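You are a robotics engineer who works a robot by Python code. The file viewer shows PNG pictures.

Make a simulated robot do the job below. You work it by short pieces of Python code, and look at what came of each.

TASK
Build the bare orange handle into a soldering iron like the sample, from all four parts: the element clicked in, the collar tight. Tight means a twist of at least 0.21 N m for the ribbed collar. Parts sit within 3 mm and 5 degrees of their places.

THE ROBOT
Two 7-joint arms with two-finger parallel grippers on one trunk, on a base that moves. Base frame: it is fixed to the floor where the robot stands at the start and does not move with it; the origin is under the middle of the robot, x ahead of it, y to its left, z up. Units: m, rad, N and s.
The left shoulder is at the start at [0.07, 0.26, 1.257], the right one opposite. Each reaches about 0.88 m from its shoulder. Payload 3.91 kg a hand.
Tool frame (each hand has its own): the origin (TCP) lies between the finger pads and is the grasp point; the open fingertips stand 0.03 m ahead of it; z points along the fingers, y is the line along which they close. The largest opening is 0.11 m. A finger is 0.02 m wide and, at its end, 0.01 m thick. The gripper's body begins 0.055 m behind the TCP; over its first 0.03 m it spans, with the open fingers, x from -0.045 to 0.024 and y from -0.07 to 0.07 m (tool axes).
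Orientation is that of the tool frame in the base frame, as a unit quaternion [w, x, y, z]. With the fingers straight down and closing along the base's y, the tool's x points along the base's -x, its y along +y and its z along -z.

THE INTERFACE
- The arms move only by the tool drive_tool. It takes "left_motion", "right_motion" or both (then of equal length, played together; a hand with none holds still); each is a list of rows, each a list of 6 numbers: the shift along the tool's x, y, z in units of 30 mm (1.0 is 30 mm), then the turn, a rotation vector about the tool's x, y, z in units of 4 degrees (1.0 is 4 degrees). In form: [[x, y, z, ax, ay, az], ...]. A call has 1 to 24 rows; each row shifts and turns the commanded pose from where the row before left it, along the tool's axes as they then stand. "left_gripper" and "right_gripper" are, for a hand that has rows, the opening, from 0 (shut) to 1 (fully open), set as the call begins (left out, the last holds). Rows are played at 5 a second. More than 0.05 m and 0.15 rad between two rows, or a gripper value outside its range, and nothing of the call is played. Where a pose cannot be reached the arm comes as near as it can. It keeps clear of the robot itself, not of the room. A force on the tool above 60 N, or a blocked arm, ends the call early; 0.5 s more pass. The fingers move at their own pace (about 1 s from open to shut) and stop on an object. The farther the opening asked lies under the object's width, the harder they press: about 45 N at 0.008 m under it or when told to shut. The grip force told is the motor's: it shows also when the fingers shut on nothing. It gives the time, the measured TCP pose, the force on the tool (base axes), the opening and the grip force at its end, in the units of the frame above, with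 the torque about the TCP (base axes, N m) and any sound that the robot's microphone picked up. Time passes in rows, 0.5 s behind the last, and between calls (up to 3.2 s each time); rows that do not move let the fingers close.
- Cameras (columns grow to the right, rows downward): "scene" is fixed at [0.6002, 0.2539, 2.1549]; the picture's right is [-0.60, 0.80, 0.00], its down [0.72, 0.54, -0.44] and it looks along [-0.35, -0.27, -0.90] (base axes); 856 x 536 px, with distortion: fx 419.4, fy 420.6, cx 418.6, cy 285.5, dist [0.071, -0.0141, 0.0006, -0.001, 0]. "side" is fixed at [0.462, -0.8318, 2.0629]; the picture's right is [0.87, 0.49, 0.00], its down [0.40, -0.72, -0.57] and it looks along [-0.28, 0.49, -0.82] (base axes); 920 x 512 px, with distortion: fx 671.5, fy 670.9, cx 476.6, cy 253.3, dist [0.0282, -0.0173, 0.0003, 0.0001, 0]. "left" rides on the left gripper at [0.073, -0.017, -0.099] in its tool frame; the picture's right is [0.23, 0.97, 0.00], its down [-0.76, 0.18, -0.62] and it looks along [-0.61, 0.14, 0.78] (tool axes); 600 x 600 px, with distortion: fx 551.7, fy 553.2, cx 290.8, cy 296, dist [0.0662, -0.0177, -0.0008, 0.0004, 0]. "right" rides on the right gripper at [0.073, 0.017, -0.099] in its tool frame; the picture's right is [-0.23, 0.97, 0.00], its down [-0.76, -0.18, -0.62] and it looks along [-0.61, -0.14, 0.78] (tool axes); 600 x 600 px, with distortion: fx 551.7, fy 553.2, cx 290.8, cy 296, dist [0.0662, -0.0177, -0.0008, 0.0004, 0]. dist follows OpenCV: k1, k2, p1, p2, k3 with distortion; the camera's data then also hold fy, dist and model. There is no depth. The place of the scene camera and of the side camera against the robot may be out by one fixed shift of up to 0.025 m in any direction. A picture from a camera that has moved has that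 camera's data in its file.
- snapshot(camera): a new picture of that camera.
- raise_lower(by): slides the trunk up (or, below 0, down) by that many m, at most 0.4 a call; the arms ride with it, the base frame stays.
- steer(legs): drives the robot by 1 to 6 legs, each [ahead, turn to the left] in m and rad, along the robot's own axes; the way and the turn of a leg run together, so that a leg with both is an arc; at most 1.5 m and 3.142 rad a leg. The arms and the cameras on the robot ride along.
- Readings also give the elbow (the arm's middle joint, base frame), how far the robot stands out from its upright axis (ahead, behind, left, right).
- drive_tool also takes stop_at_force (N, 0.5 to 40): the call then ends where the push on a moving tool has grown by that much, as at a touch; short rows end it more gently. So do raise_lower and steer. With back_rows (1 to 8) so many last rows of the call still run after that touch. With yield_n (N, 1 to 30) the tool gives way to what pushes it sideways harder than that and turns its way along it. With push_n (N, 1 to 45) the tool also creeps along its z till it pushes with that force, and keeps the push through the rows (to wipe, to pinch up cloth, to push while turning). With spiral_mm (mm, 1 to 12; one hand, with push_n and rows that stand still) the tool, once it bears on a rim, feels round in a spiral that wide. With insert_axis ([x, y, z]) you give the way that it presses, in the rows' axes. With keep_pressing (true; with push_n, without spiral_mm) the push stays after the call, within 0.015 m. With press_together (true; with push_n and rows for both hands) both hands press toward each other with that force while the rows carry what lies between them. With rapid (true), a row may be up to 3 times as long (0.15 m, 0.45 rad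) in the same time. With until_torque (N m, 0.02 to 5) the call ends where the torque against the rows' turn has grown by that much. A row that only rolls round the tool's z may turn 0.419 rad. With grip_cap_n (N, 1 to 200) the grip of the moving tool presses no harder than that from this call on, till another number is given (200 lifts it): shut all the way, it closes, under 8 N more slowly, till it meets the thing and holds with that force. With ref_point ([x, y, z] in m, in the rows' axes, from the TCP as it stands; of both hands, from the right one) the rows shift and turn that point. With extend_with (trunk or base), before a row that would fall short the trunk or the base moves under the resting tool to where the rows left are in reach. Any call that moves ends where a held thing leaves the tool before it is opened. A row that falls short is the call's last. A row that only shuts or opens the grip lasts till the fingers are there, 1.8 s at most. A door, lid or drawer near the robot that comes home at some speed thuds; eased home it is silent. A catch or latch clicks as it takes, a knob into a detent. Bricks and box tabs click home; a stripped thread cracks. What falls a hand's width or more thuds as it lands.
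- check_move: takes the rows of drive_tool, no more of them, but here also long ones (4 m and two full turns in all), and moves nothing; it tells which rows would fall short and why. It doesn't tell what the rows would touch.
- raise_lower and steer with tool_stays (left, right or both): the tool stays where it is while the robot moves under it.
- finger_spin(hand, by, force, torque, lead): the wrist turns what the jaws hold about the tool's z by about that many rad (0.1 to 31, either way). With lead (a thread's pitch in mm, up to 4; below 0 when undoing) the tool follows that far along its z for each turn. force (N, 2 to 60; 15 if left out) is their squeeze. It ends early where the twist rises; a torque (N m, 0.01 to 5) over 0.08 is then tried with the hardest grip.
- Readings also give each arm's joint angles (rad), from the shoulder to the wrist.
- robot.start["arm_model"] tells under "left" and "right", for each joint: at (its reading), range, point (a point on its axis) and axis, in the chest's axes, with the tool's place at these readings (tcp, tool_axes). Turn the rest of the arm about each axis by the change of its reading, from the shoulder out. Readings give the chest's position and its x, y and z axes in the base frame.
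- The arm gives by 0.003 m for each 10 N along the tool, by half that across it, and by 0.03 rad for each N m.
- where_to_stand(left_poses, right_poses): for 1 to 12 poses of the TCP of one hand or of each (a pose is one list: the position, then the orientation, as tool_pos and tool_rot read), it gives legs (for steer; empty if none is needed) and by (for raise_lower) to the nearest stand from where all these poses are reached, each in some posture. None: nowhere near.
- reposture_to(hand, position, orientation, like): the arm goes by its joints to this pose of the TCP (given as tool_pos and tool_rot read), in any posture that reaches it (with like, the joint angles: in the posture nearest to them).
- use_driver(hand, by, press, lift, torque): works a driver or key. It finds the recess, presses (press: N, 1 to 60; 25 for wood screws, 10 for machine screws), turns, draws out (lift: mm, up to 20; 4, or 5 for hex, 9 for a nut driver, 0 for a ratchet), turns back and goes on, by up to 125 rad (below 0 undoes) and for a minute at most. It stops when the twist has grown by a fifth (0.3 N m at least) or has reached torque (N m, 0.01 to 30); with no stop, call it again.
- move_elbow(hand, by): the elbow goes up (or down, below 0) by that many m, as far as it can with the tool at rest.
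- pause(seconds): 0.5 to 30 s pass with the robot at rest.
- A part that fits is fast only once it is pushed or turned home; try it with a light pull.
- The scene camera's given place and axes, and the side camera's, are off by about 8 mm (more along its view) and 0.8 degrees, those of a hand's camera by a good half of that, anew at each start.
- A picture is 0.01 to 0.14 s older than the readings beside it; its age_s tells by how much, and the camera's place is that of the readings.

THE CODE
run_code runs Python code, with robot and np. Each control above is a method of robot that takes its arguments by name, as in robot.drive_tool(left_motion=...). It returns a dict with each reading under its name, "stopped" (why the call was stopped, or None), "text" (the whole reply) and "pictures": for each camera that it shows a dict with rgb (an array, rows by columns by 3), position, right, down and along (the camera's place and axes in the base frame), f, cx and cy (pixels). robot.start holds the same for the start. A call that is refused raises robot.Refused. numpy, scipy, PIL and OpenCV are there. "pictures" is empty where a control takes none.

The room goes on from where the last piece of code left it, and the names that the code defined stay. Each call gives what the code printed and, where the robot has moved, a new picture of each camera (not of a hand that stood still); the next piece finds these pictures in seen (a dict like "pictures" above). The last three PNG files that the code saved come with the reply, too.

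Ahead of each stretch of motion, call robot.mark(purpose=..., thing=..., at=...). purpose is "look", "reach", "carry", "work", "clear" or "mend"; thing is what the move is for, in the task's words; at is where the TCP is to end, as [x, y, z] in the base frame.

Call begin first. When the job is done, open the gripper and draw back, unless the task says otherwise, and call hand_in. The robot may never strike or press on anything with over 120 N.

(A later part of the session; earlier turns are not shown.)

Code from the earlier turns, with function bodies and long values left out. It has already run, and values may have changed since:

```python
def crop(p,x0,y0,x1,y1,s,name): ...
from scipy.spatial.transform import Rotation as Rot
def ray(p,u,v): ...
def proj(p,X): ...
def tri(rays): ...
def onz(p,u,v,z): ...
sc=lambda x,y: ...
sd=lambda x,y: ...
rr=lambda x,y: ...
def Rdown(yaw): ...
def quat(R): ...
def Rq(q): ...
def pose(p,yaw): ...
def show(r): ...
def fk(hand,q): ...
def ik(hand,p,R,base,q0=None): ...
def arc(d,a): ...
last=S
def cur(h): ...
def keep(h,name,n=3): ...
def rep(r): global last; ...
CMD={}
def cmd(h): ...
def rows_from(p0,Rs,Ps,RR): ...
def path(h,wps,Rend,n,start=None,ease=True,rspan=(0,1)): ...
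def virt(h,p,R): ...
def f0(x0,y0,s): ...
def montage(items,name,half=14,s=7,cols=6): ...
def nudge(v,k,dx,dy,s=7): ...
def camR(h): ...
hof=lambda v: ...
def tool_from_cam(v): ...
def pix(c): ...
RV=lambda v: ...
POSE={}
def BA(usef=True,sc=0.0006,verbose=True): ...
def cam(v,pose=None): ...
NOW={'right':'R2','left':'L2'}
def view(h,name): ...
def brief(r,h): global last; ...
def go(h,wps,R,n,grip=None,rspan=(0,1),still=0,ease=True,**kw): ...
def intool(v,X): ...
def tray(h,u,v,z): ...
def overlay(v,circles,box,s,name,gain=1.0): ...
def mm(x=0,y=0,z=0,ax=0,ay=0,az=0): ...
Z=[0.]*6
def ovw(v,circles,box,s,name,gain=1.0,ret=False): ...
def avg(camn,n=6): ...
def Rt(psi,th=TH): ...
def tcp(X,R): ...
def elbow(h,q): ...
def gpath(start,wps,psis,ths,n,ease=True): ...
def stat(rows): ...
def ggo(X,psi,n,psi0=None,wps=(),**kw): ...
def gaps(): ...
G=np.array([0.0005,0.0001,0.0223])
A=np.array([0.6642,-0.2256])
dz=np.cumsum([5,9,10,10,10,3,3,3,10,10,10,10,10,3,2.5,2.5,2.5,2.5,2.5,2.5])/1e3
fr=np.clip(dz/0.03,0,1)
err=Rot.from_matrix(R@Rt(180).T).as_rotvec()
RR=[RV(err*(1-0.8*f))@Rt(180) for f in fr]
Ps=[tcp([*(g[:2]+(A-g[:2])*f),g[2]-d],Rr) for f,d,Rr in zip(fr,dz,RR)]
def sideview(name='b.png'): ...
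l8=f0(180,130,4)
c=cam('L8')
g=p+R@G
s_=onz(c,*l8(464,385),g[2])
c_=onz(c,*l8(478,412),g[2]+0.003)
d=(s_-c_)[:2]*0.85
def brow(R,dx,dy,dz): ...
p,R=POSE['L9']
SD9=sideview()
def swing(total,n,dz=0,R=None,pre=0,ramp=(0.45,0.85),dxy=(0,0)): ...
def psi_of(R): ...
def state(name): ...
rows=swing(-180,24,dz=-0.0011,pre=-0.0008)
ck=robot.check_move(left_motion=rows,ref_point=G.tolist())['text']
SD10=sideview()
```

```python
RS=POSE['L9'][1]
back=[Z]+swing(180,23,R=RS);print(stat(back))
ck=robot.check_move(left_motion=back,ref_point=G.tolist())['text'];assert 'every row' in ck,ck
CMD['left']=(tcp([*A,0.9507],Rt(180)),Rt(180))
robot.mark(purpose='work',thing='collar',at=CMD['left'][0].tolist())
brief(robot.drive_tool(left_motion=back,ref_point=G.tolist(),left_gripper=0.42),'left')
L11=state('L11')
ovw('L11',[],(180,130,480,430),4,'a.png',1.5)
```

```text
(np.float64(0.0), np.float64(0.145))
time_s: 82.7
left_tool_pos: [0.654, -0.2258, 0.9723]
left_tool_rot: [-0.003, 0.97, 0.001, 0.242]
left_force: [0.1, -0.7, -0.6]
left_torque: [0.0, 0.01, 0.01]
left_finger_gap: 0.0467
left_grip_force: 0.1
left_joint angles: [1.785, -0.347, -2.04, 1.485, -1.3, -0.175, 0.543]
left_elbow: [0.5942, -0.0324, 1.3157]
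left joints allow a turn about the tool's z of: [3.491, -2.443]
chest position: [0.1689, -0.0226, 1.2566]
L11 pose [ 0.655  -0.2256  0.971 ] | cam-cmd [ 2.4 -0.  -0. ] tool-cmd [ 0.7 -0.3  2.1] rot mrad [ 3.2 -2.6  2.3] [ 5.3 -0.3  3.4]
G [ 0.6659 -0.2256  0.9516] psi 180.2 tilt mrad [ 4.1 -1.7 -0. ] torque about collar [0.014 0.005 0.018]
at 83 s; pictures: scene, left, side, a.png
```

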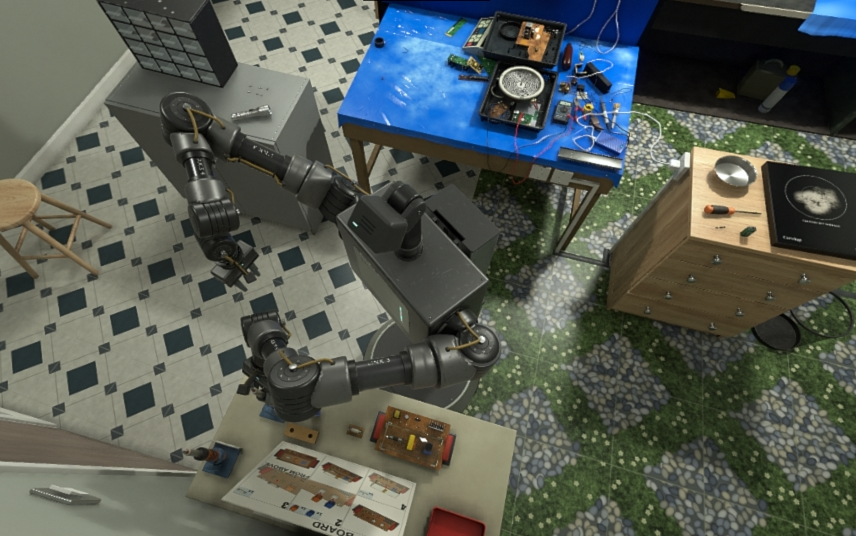

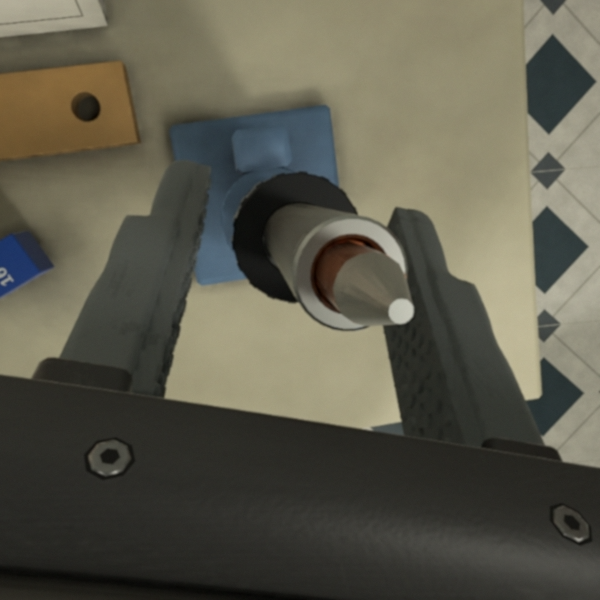

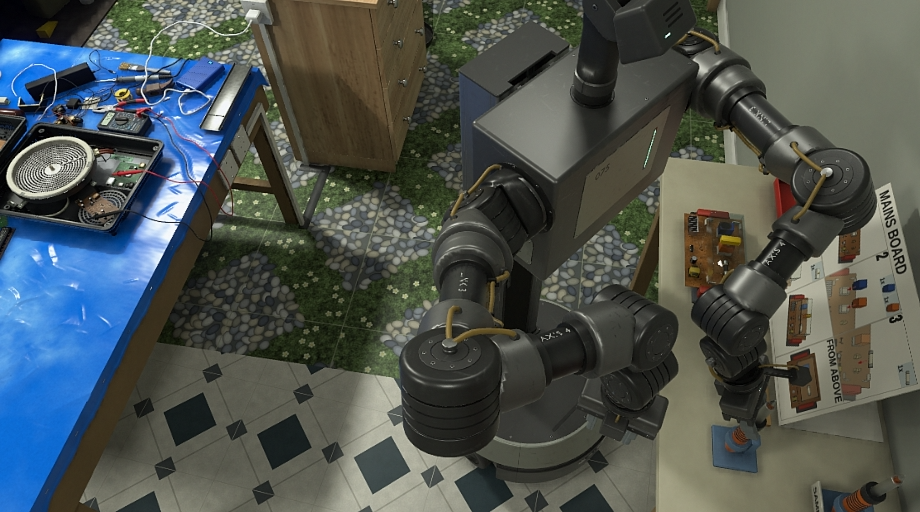

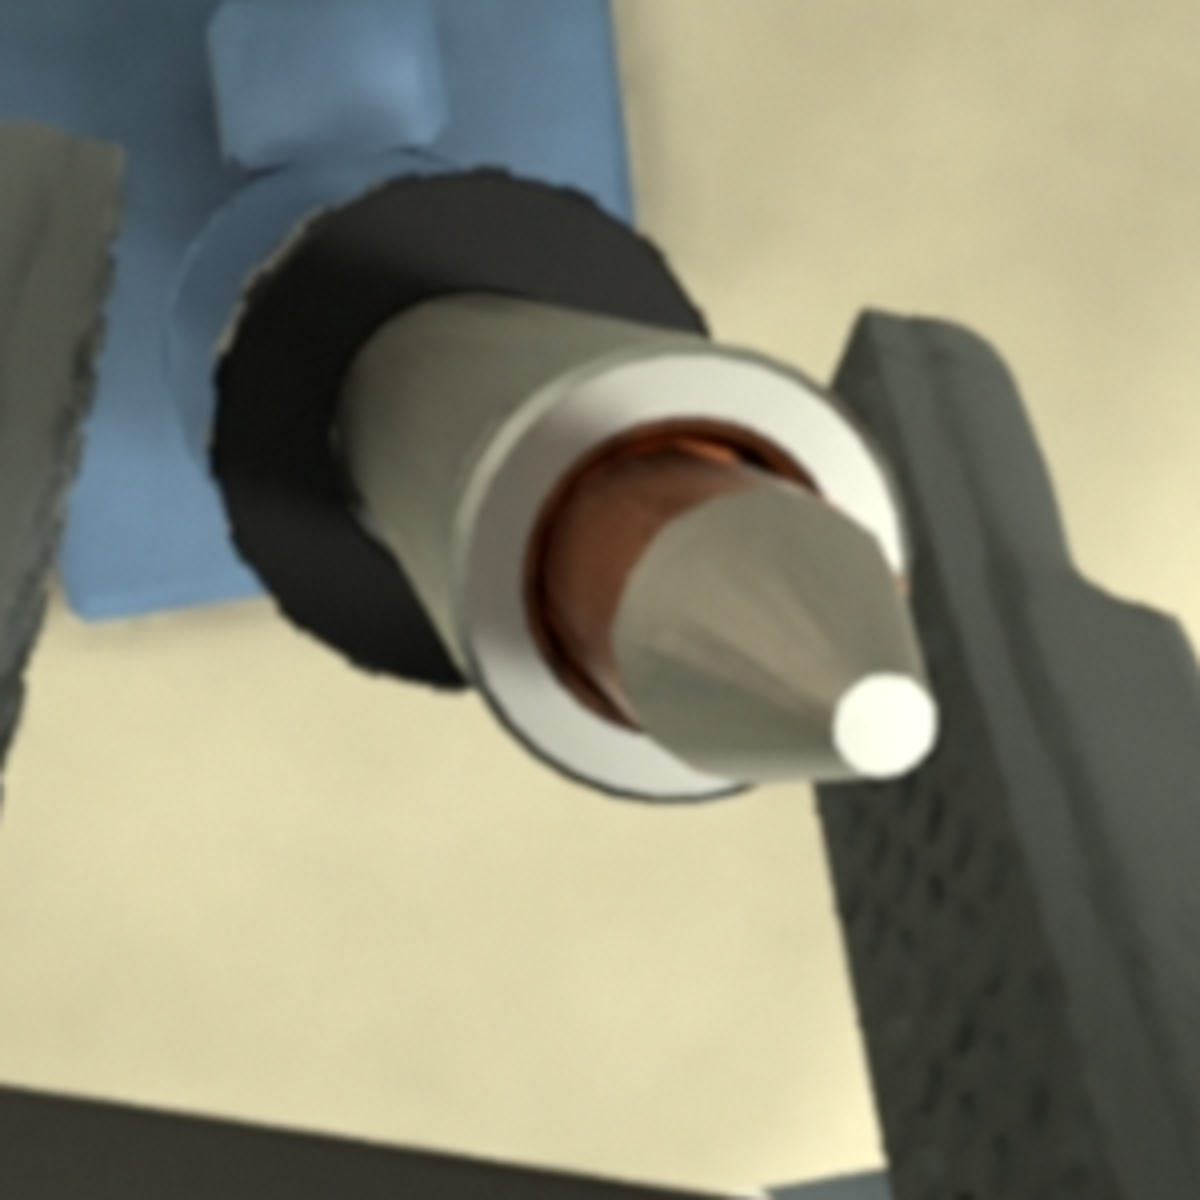

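```python
RS=RV([0.004,0.0003,0])@Rt(180)
def forward(first,name,tq=0.15,cap=10,dz=-0.0014):
    rows=[brow(RS,*first)]+swing(-180,23,dz=dz,R=RS)
    ck=robot.check_move(left_motion=rows,ref_point=G.tolist())['text'];assert 'every row' in ck,ck
    p,R=POSE[NOW['left']];z=(p+R@G)[2]+first[2]+dz
    CMD['left']=(tcp([*A,z],Rt(0)),Rt(0))
    robot.mark(purpose='work',thing='collar',at=CMD['left'][0].tolist())
    brief(robot.drive_tool(left_motion=rows,ref_point=G.tolist(),left_gripper=0,grip_cap_n=cap,until_torque=tq),'left')
    return state(name)
L12=forward((-0.0008,0,-0.001),'L12')
ovw('L12',[],(180,130,480,430),4,'a.png',1.5)
SD12=sideview()
```

```text
time_s: 88.0
left_tool_pos: [0.6729, -0.2256, 0.9684]
left_tool_rot: [-0.244, 0.002, 0.97, 0.001]
left_force: [-2.7, 1.2, 1.8]
left_torque: [0.07, 0.03, -0.01]
left_finger_gap: 0.0309
left_grip_force: 8.9
left_joint angles: [1.763, -0.342, -2.58, 0.887, -0.433, 1.229, -2.723]
left_elbow: [0.6067, -0.0217, 1.2997]
left joints allow a turn about the tool's z of: [0.175, -6.109]
chest position: [0.1689, -0.0227, 1.2572]
L12 pose [ 0.6737 -0.2266  0.9677] | cam-cmd [-0.8 -1.5 -1.3] tool-cmd [-2.2  0.1 -0.2] rot mrad [ 1.2  2.  -3.8] [ 1.   4.2 -4.4]
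G [ 0.6628 -0.2264  0.9483] psi -0.2 tilt mrad [1.1 2.8 0. ] torque about collar [ 0.046 -0.042  0.003]
at 88 s; pictures: scene, left, side, a.png, b.png
```

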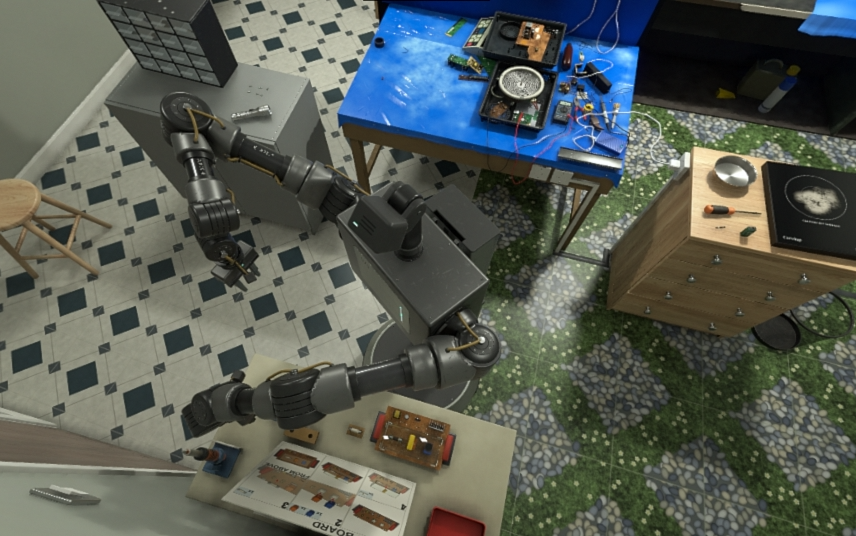

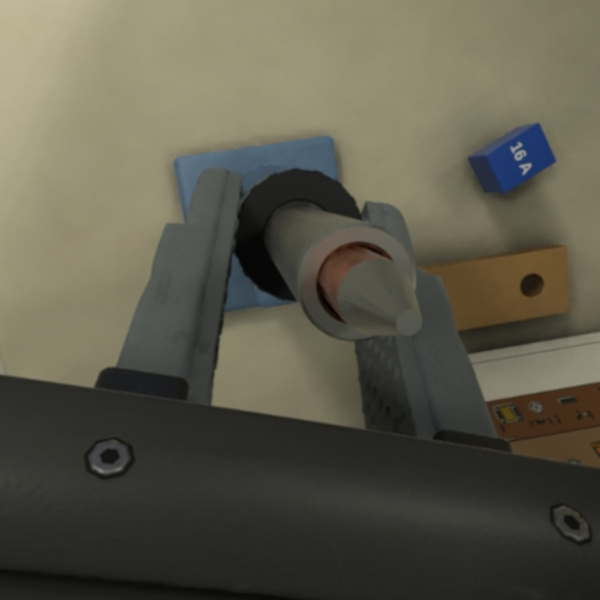

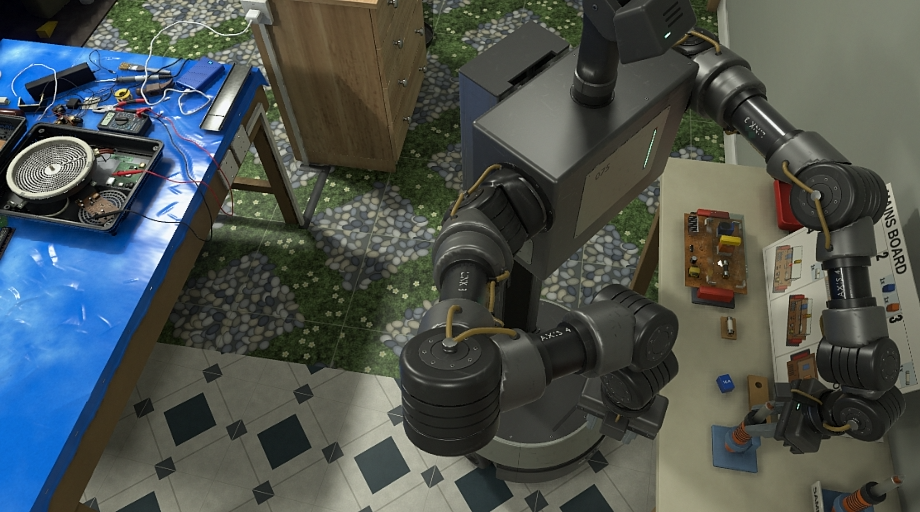

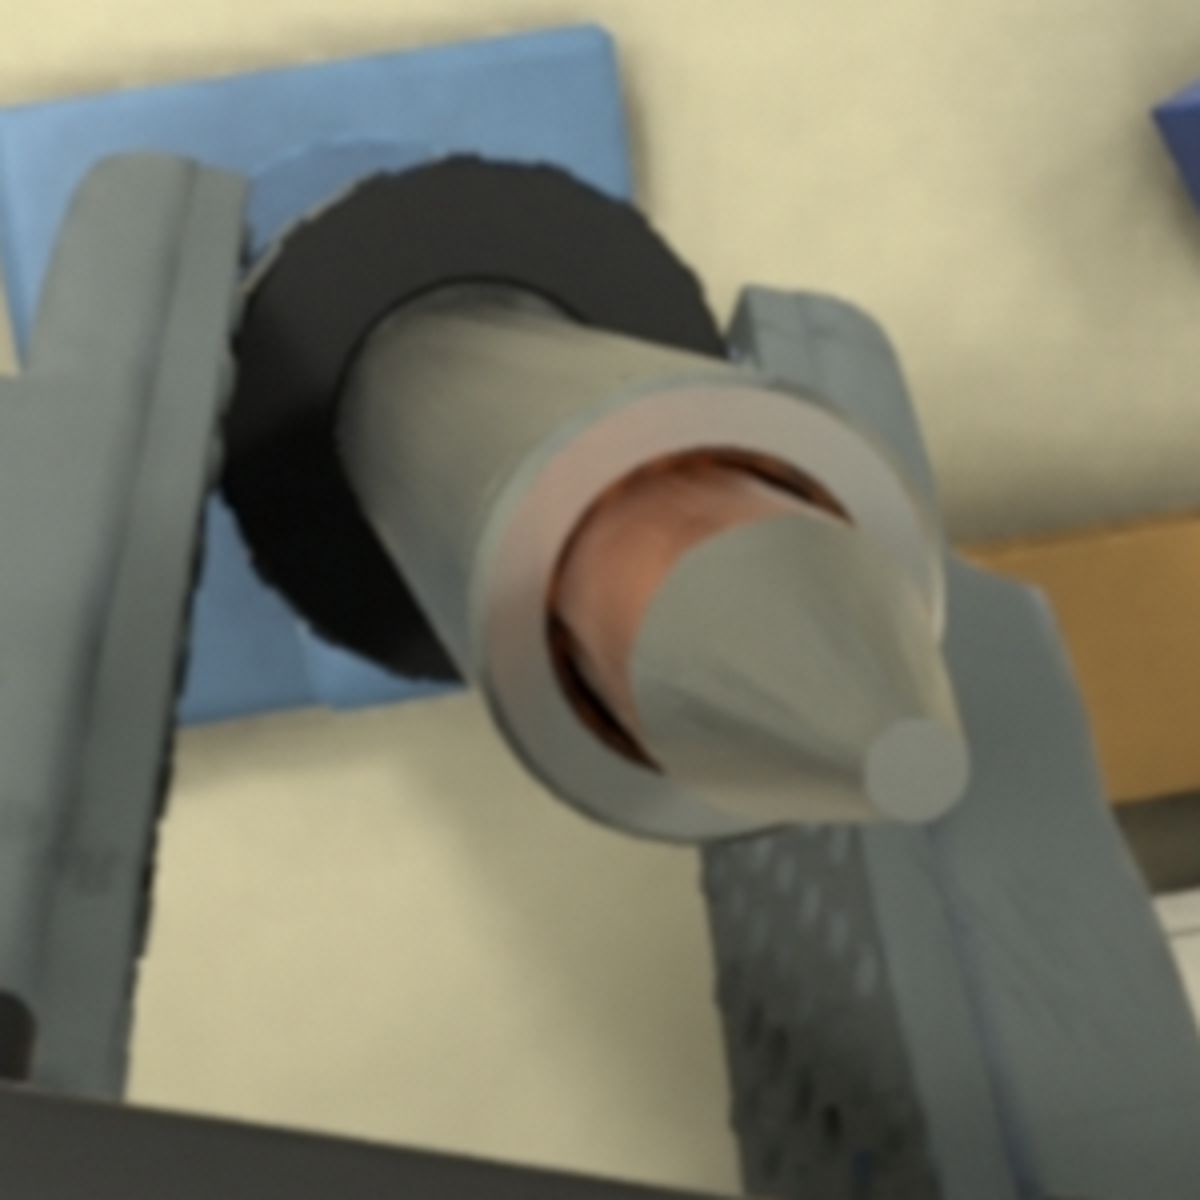

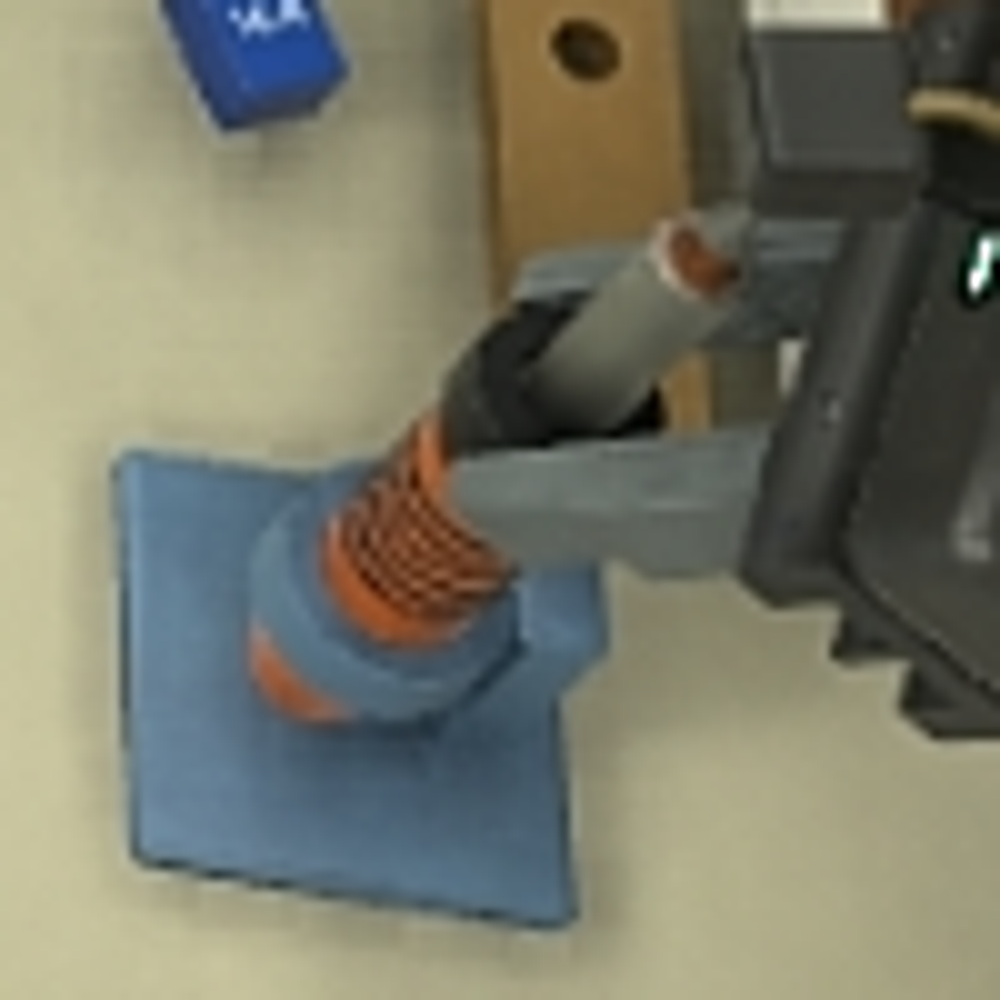

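```python
def backward(name,ang=180,n=23):
    back=[Z]+swing(ang,n,R=RS)
    ck=robot.check_move(left_motion=back,ref_point=G.tolist())['text'];assert 'every row' in ck,ck
    p,R=POSE[NOW['left']];z=(p+R@G)[2];ps=psi_of(R)+ang
    CMD['left']=(tcp([*A,z],Rt(ps)),Rt(ps))
    robot.mark(purpose='work',thing='collar',at=CMD['left'][0].tolist())
    brief(robot.drive_tool(left_motion=back,ref_point=G.tolist(),left_gripper=0.42),'left')
    return state(name)
L13=backward('L13');p,R=POSE['L13'];g=p+R@G
ovw('L13',[],(180,130,480,430),3,'c.png',1.5)
assert last['stopped'] is None and np.abs(g[:2]-A).max()<0.002
L14=forward((0,0,0),'L14',dz=-0.0013)
ovw('L14',[],(180,130,480,430),3,'a.png',1.5)
SD14=sideview()
```

```text
time_s: 93.6
left_tool_pos: [0.6514, -0.2256, 0.9678]
left_tool_rot: [-0.001, 0.97, 0.0, 0.242]
left_force: [0.4, 0.0, 0.1]
left_torque: [0.03, 0.0, -0.01]
left_finger_gap: 0.0456
left_grip_force: 0.0
left_joint angles: [1.745, -0.335, -2.002, 1.477, -1.347, -0.215, 0.529]
left_elbow: [0.5991, -0.0266, 1.3065]
left joints allow a turn about the tool's z of: [3.491, -2.443]
chest position: [0.1685, -0.0226, 1.2576]
L13 pose [ 0.6531 -0.225   0.9671] | cam-cmd [ 1.   0.9 -1.1] tool-cmd [-1.9 -0.1  0. ] rot mrad [ 3.8 -2.6  6.2] [ 1.9 -0.3  4.5]
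G [ 0.6641 -0.225   0.9477] psi 180.1 tilt mrad [ 3.1 -1.7 -0. ] torque about collar [ 0.03   0.009 -0.01 ]
time_s: 100.2
left_tool_pos: [0.6741, -0.2268, 0.9674]
left_tool_rot: [-0.243, 0.002, 0.97, -0.001]
left_force: [0.1, 2.2, 2.6]
left_torque: [0.03, 0.0, -0.03]
left_finger_gap: 0.0309
left_grip_force: 12.5
left_joint angles: [1.763, -0.34, -2.583, 0.894, -0.419, 1.22, -2.712]
left_elbow: [0.6073, -0.0211, 1.2995]
left joints allow a turn about the tool's z of: [0.175, -6.109]
chest position: [0.1686, -0.0221, 1.2576]
L14 pose [ 0.674  -0.2262  0.9668] | cam-cmd [-1.2 -0.2  0.5] tool-cmd [-1.  -1.1  1.5] rot mrad [-1.9  0.7 -2.3] [-2.9  2.2 -3.4]
G [ 0.6631 -0.2262  0.9473] psi -0.2 tilt mrad [-2.3  1.3 -0. ] torque about collar [-0.013 -0.026 -0.006]
at 100 s; pictures: scene, side, c.png, a.png, b.png
```

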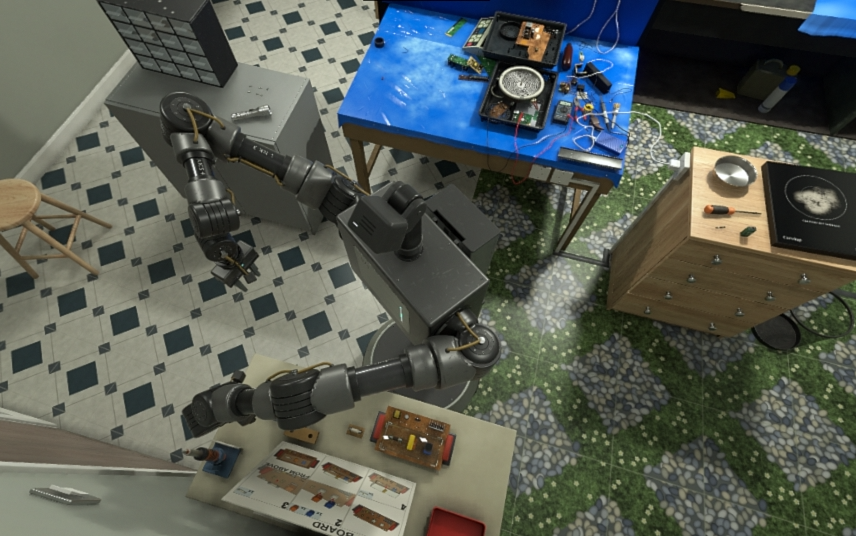

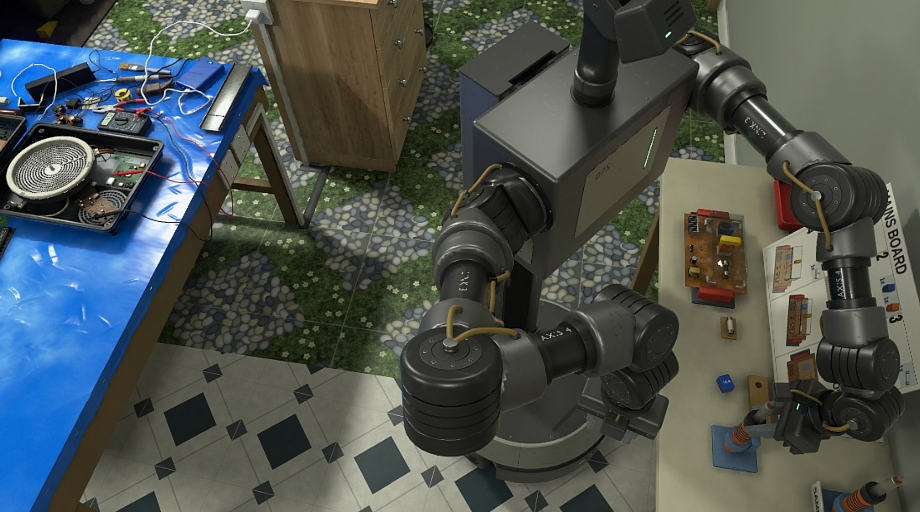

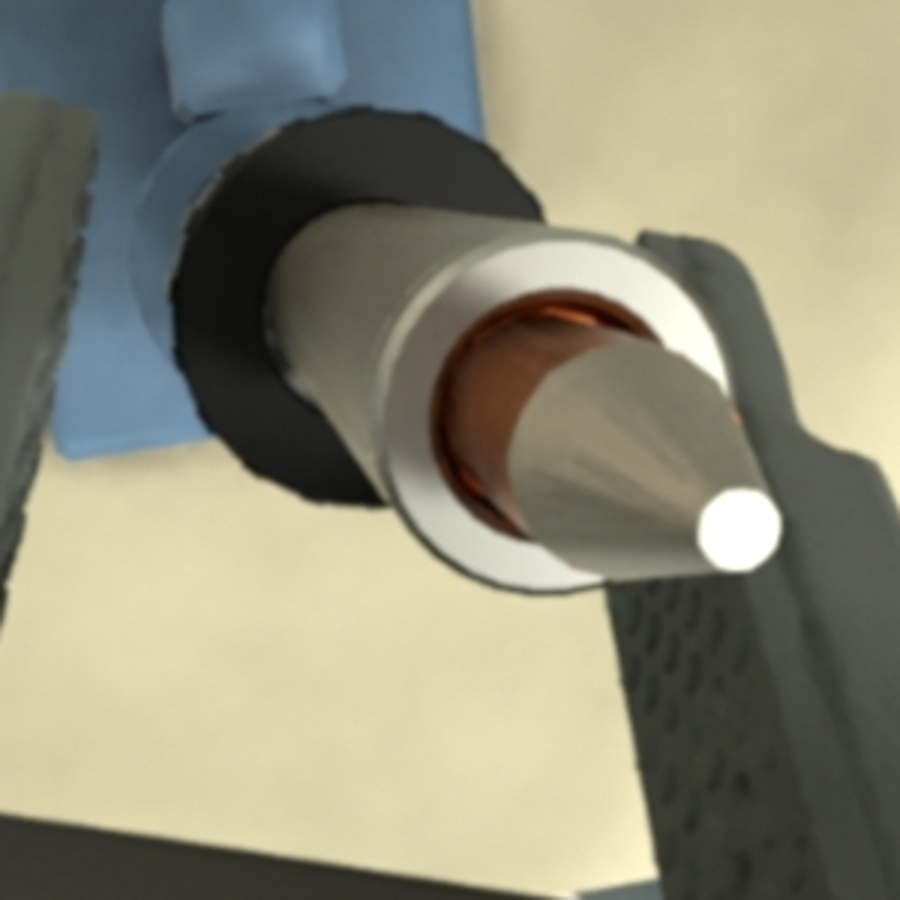

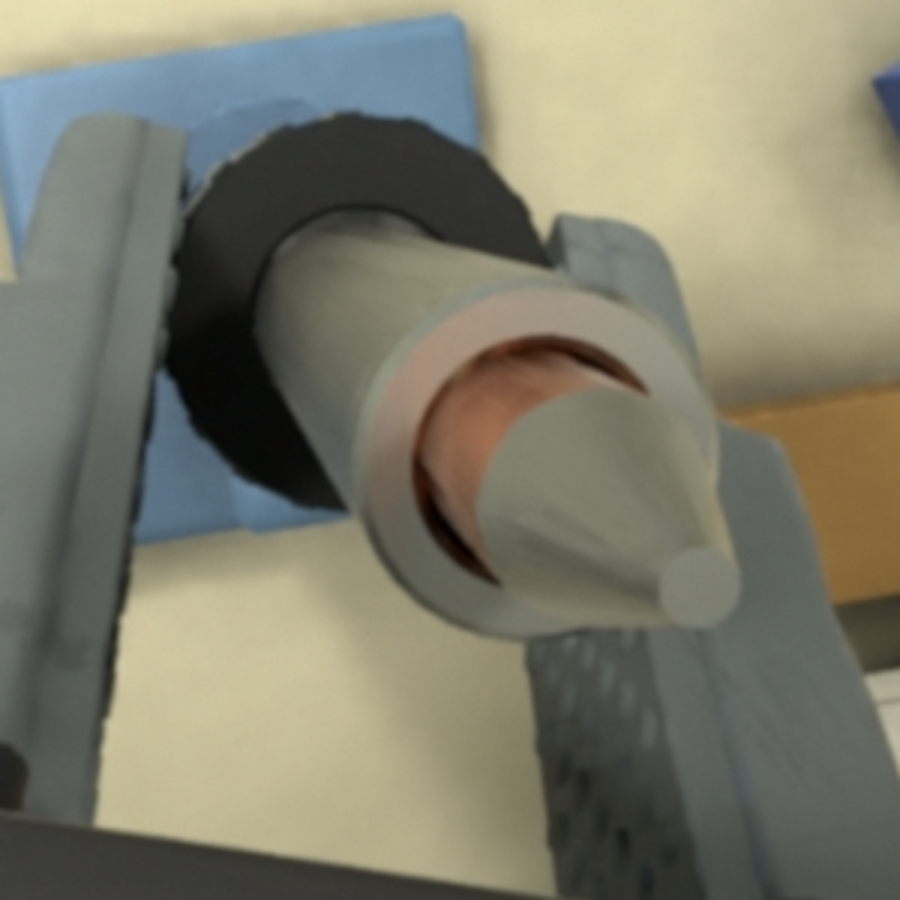

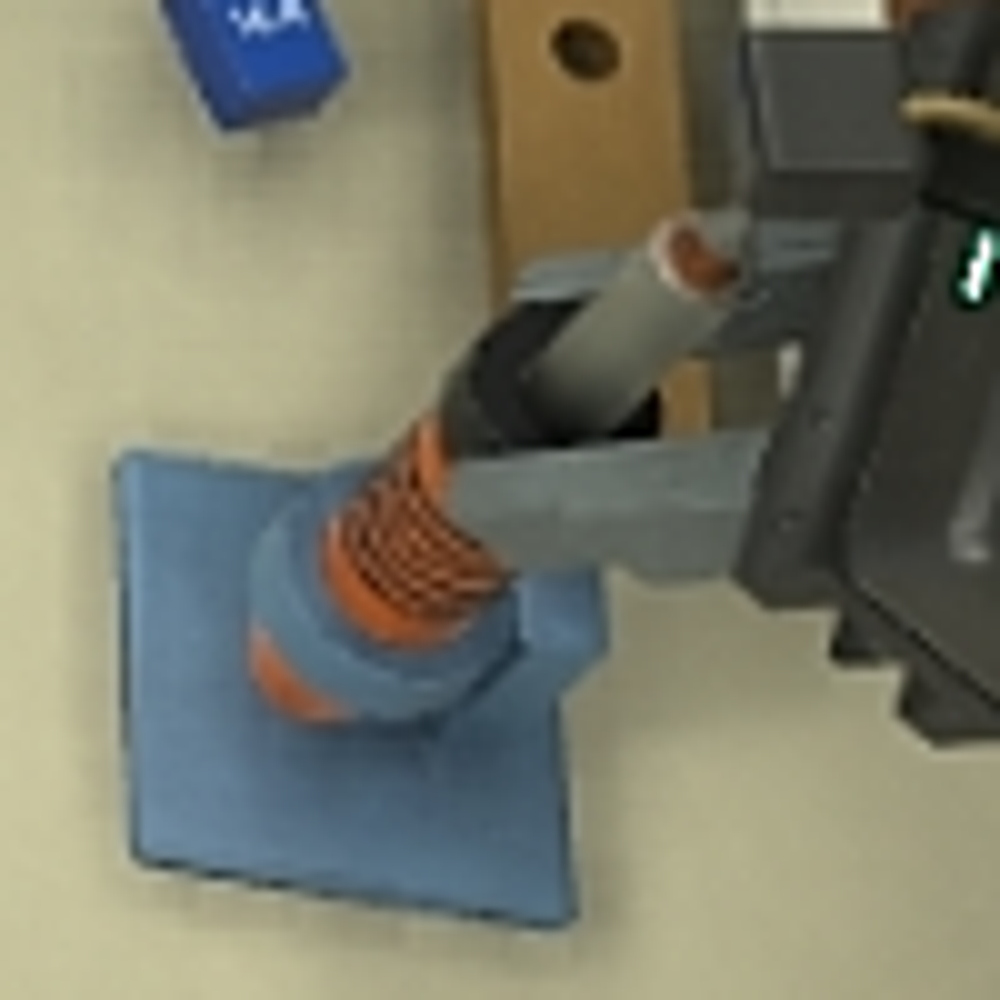

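```python
def dark(s):
    a=s['rgb'][417:423,763:770,0];return round(float((1-a/np.mean(s['rgb'][395:405,755:765,0])).sum()/6),3)
print([dark(s) for s in (SD9,SD10,SD12,SD14)],proj(SD14,[0.678,-0.236,0.965])-proj(SD14,[0.678,-0.236,0.964]))
L15=backward('L15');p,R=POSE['L15'];g=p+R@G
assert last['stopped'] is None and np.abs(g[:2]-A).max()<0.002
L16=forward((0,0,0.0005),'L16',dz=-0.0008)
ovw('L16',[],(180,130,480,430),3,'a.png',1.5)
SD16=sideview();print(dark(SD16))
```

```text
[-4.109, 2.492, 2.274, 2.199] [ 0.2063 -0.2147]
time_s: 105.8
left_tool_pos: [0.6519, -0.2244, 0.9645]
left_tool_rot: [-0.001, 0.97, 0.0, 0.243]
left_force: [-0.1, 0.2, 0.3]
left_torque: [-0.03, 0.03, -0.01]
left_finger_gap: 0.0466
left_grip_force: 0.0
left_joint angles: [1.744, -0.333, -2.0, 1.48, -1.346, -0.218, 0.531]
left_elbow: [0.5956, -0.0298, 1.3051]
left joints allow a turn about the tool's z of: [3.491, -2.443]
chest position: [0.1695, -0.0233, 1.2567]
L15 pose [ 0.6522 -0.2253  0.965 ] | cam-cmd [-0.9 -0.4 -1.5] tool-cmd [-1.4  1.1 -2.3] rot mrad [ 0.6 -2.6  4.4] [ 1.9 -2.2  3.2]
G [ 0.6631 -0.2253  0.9455] psi 180.1 tilt mrad [ 1.1 -2.5 -0. ] torque about collar [-0.034  0.031 -0.012]
time_s: 112.2
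left_tool_pos: [0.6752, -0.2243, 0.9641]
left_tool_rot: [-0.242, 0.002, 0.97, 0.001]
left_force: [-0.6, 4.4, -0.7]
left_torque: [0.05, -0.01, 0.0]
left_finger_gap: 0.0309
left_grip_force: 6.7
left_joint angles: [1.766, -0.342, -2.58, 0.894, -0.431, 1.223, -2.721]
left_elbow: [0.6044, -0.0228, 1.2971]
left joints allow a turn about the tool's z of: [0.175, -6.109]
chest position: [0.17, -0.0225, 1.2551]
L16 pose [ 0.6751 -0.226   0.9649] | cam-cmd [-0.1 -1.4  0.7] tool-cmd [ 0.1  1.4 -0.6] rot mrad [-1.3 -0.3 -5.5] [ 1.   0.3 -4.4]
G [ 0.6642 -0.2258  0.9454] psi -0.3 tilt mrad [-0.4 -0.1  0. ] torque about collar [-0.036 -0.014  0.048]
1.997
at 112 s; pictures: scene, side, a.png, b.png
```

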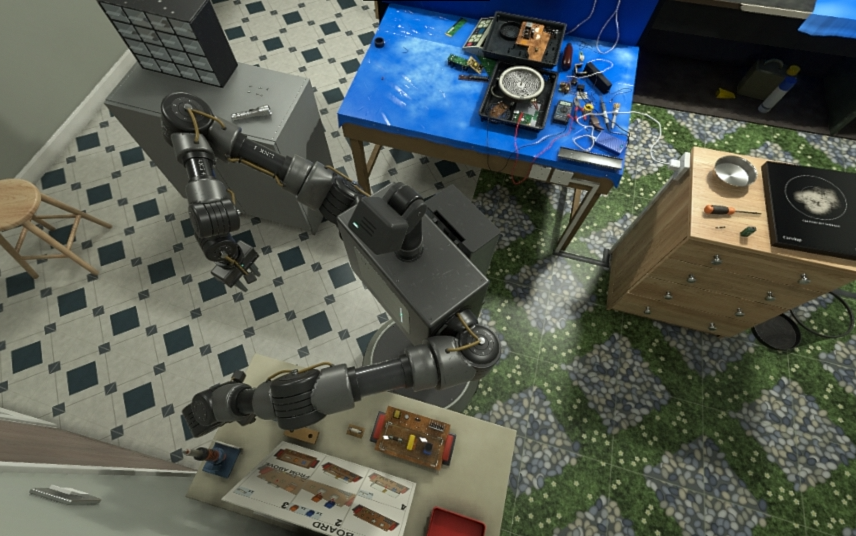

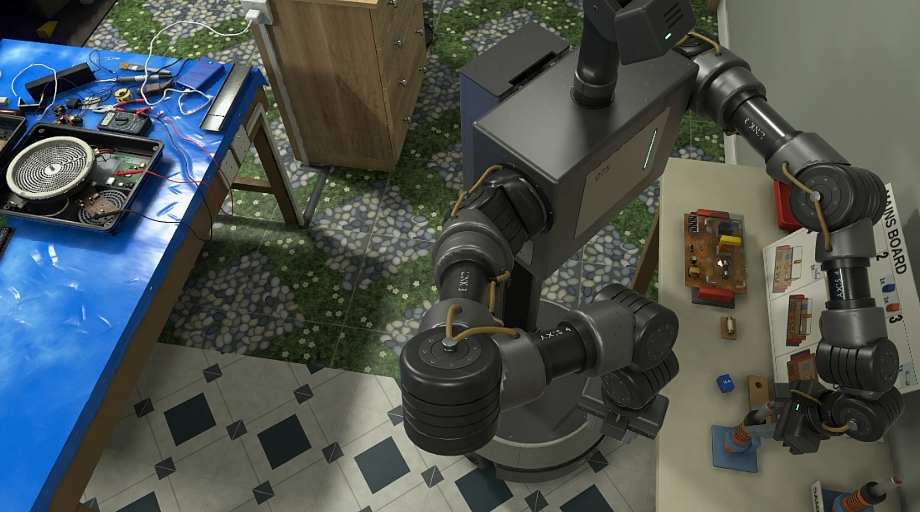

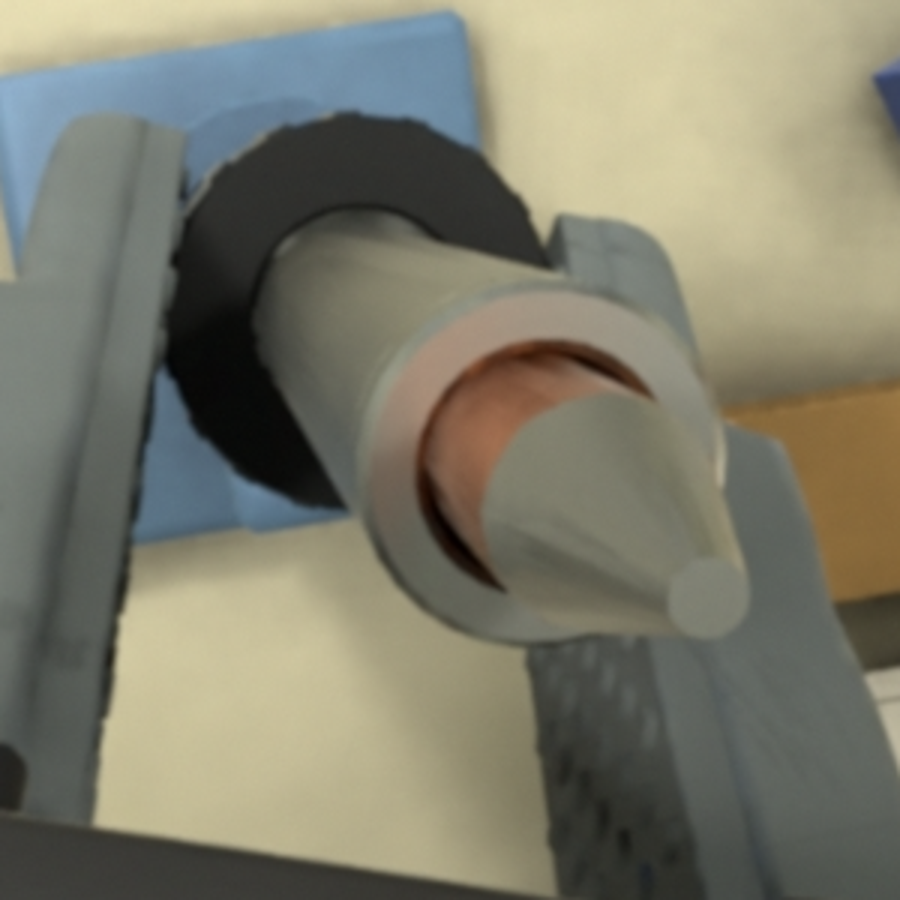

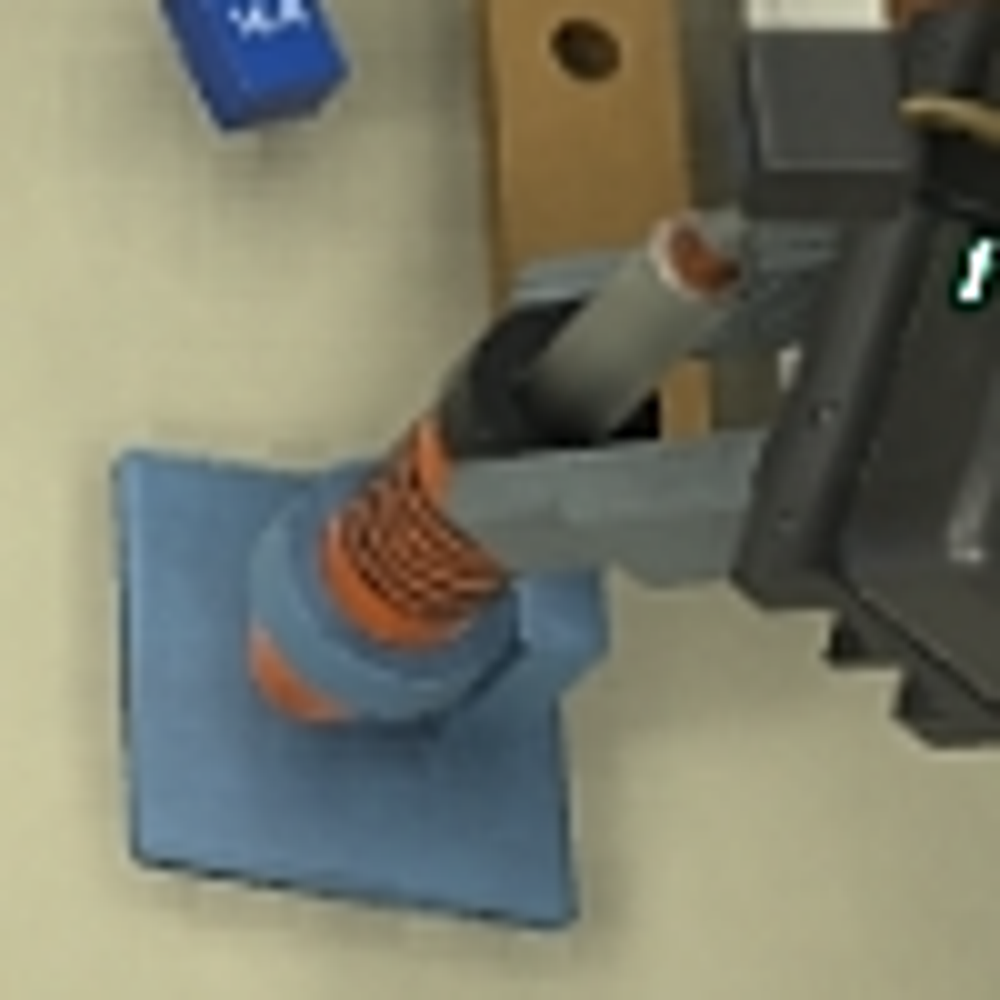

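```python
L17=backward('L17');p,R=POSE['L17'];g=p+R@G
assert last['stopped'] is None and np.abs(g[:2]-A).max()<0.002
L18=forward((0,0.0001,0.0007),'L18',dz=-0.0008,cap=12)
ovw('L18',[],(180,130,480,430),3,'a.png',1.5)
SD18=sideview();print(dark(SD18))
```

```text
time_s: 117.7
left_tool_pos: [0.6533, -0.2265, 0.9646]
left_tool_rot: [-0.001, 0.97, 0.0, 0.243]
left_force: [0.4, -0.2, -0.6]
left_torque: [0.02, -0.02, 0.04]
left_finger_gap: 0.0459
left_grip_force: 0.1
left_joint angles: [1.772, -0.347, -2.042, 1.482, -1.3, -0.187, 0.541]
left_elbow: [0.5946, -0.0317, 1.3142]
left joints allow a turn about the tool's z of: [3.491, -2.443]
chest position: [0.169, -0.0225, 1.2572]
L17 pose [ 0.6535 -0.2265  0.9653] | cam-cmd [ 0.4 -1.   0.9] tool-cmd [ 0.  -1.1 -0.3] rot mrad [ 2.2 -3.1  7.6] [ 1.9 -2.2  5.5]
G [ 0.6645 -0.2265  0.9459] psi 180.1 tilt mrad [ 2.1 -2.8 -0. ] torque about collar [ 0.024 -0.019  0.042]
time_s: 124.2
left_tool_pos: [0.6737, -0.226, 0.966]
left_tool_rot: [-0.244, 0.007, 0.97, 0.002]
left_force: [-3.1, 3.7, 0.6]
left_torque: [0.12, -0.01, 0.01]
left_finger_gap: 0.0309
left_grip_force: 12.4
left_joint angles: [1.756, -0.346, -2.581, 0.878, -0.443, 1.232, -2.738]
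left_elbow: [0.6063, -0.0223, 1.2956]
left joints allow a turn about the tool's z of: [0.175, -6.109]
chest position: [0.1698, -0.0224, 1.257]
L18 pose [ 0.6738 -0.2269  0.966 ] | cam-cmd [-1.2 -1.8  0.7] tool-cmd [-1.4 -0.3  0.7] rot mrad [ -0.    5.3 -10.8] [  0.5   4.2 -14.5]
G [ 0.6628 -0.2267  0.9466] psi -0.7 tilt mrad [0.2 4.9 0. ] torque about collar [ 0.048 -0.077  0.05 ]
1.792
at 124 s; pictures: scene, side, a.png, b.png
```

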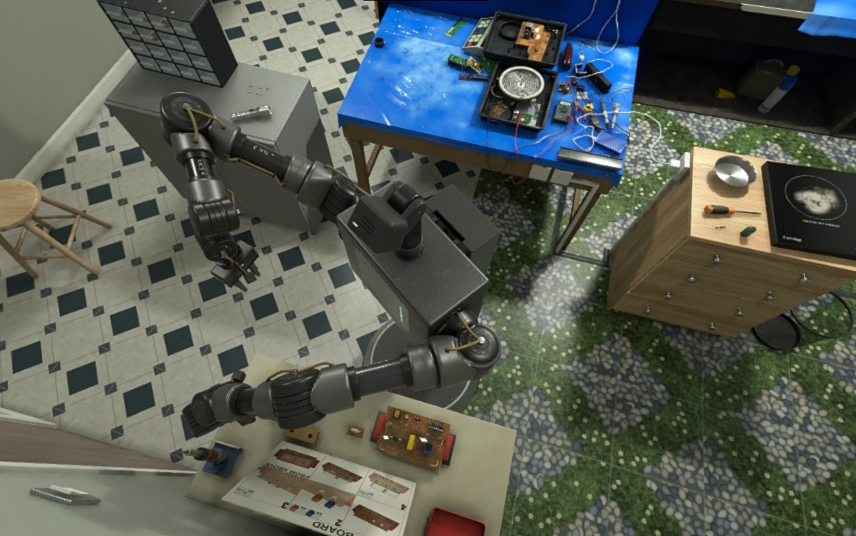

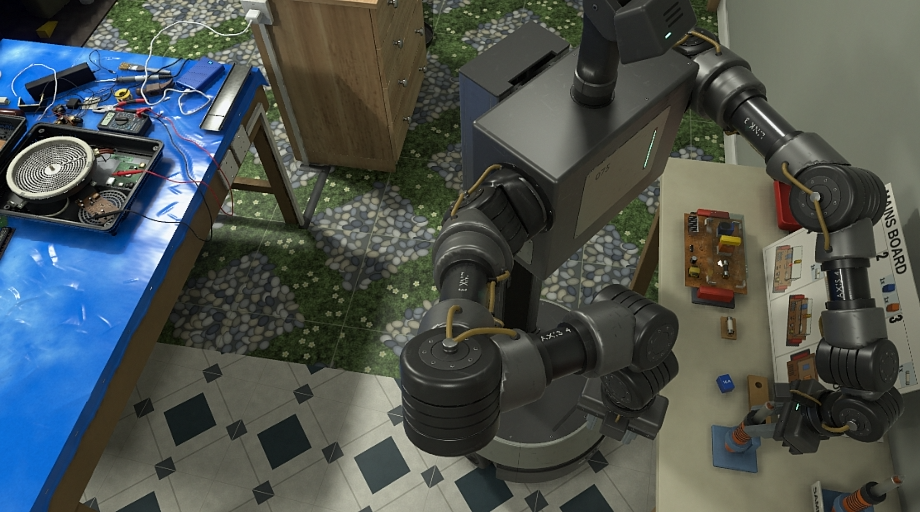

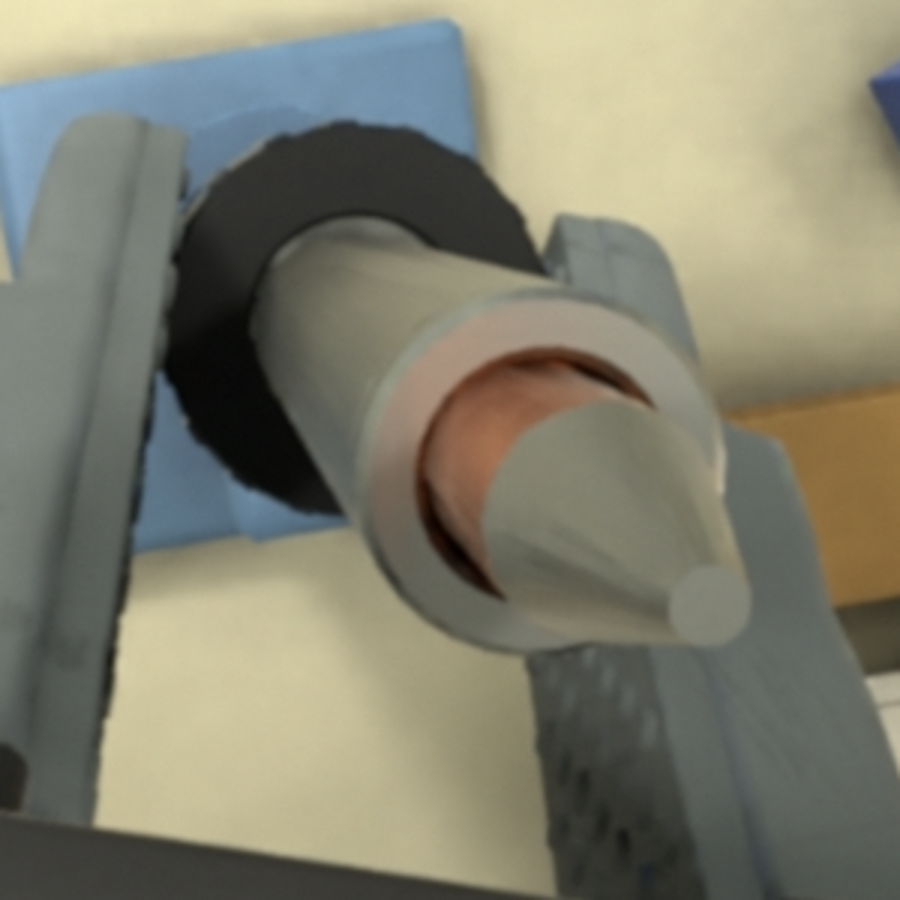

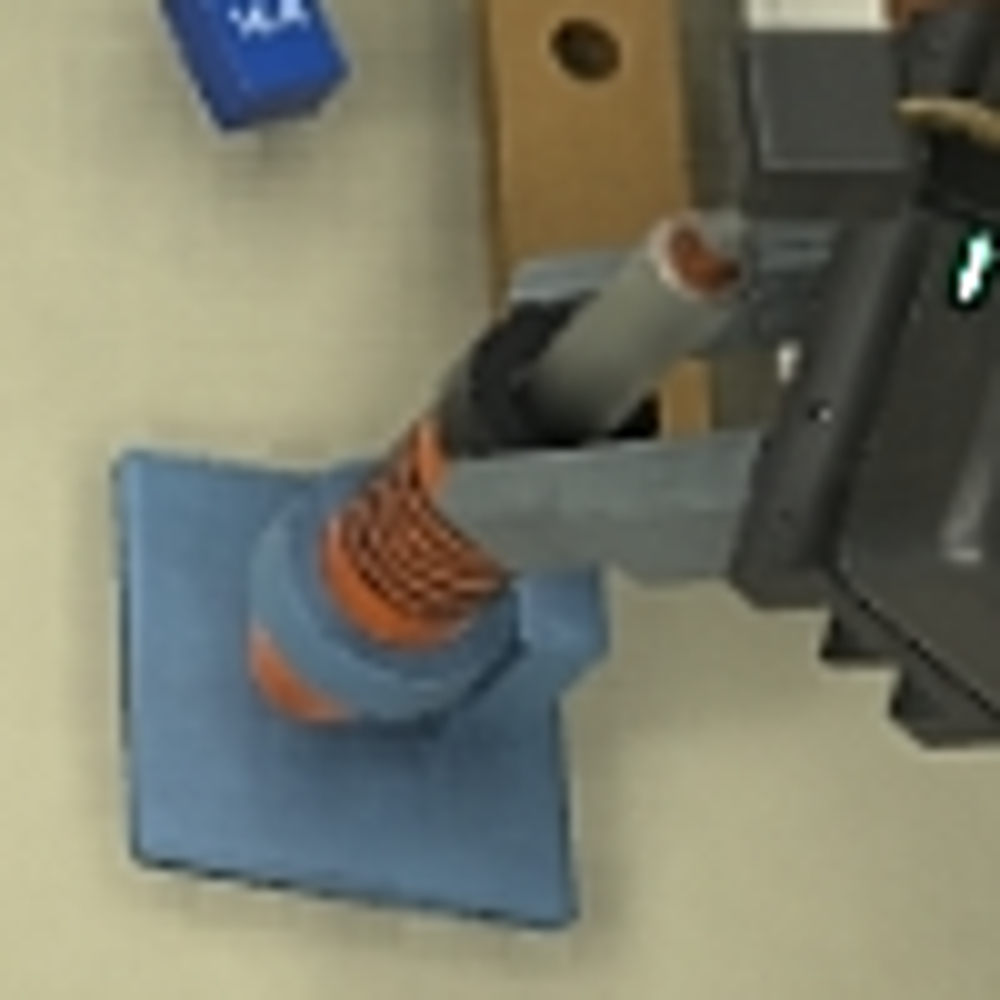

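```python
L19=backward('L19');p,R=POSE['L19'];g=p+R@G
assert last['stopped'] is None and np.abs(g[:2]-A).max()<0.002
L20=forward((0,0.0003,0.0005),'L20',dz=-0.0009,cap=12)
ovw('L20',[],(180,130,480,430),3,'a.png',1.5)
SD20=sideview();print(dark(SD20))
```

```text
time_s: 130.7
left_tool_pos: [0.6519, -0.2272, 0.9673]
left_tool_rot: [0.0, 0.97, -0.001, 0.243]
left_force: [-0.3, 0.2, 0.1]
left_torque: [-0.01, -0.03, 0.0]
left_finger_gap: 0.0465
left_grip_force: 0.1
left_joint angles: [1.763, -0.342, -2.023, 1.477, -1.318, -0.199, 0.531]
left_elbow: [0.5978, -0.0324, 1.3109]
left joints allow a turn about the tool's z of: [3.491, -2.443]
chest position: [0.1685, -0.0228, 1.2568]
L19 pose [ 0.6537 -0.2275  0.9673] | cam-cmd [ 1.7 -2.3  1.3] tool-cmd [-1.4 -1.8  1.3] rot mrad [-1.1 -3.   9.5] [ 0.5 -2.2 10.4]
G [ 0.6647 -0.2276  0.9479] psi 179.9 tilt mrad [-0.5 -2.7  0. ] torque about collar [-0.014 -0.035 -0.002]
Traceback (most recent call last):
  File "code54", line 3, in <module>
    assert last['stopped'] is None and np.abs(g[:2]-A).max()<0.002
           ^^^^^^^^^^^^^^^^^^^^^^^^^^^^^^^^^^^^^^^^^^^^^^^^^^^^^^^
AssertionError
at 131 s; pictures: scene, left, side
```

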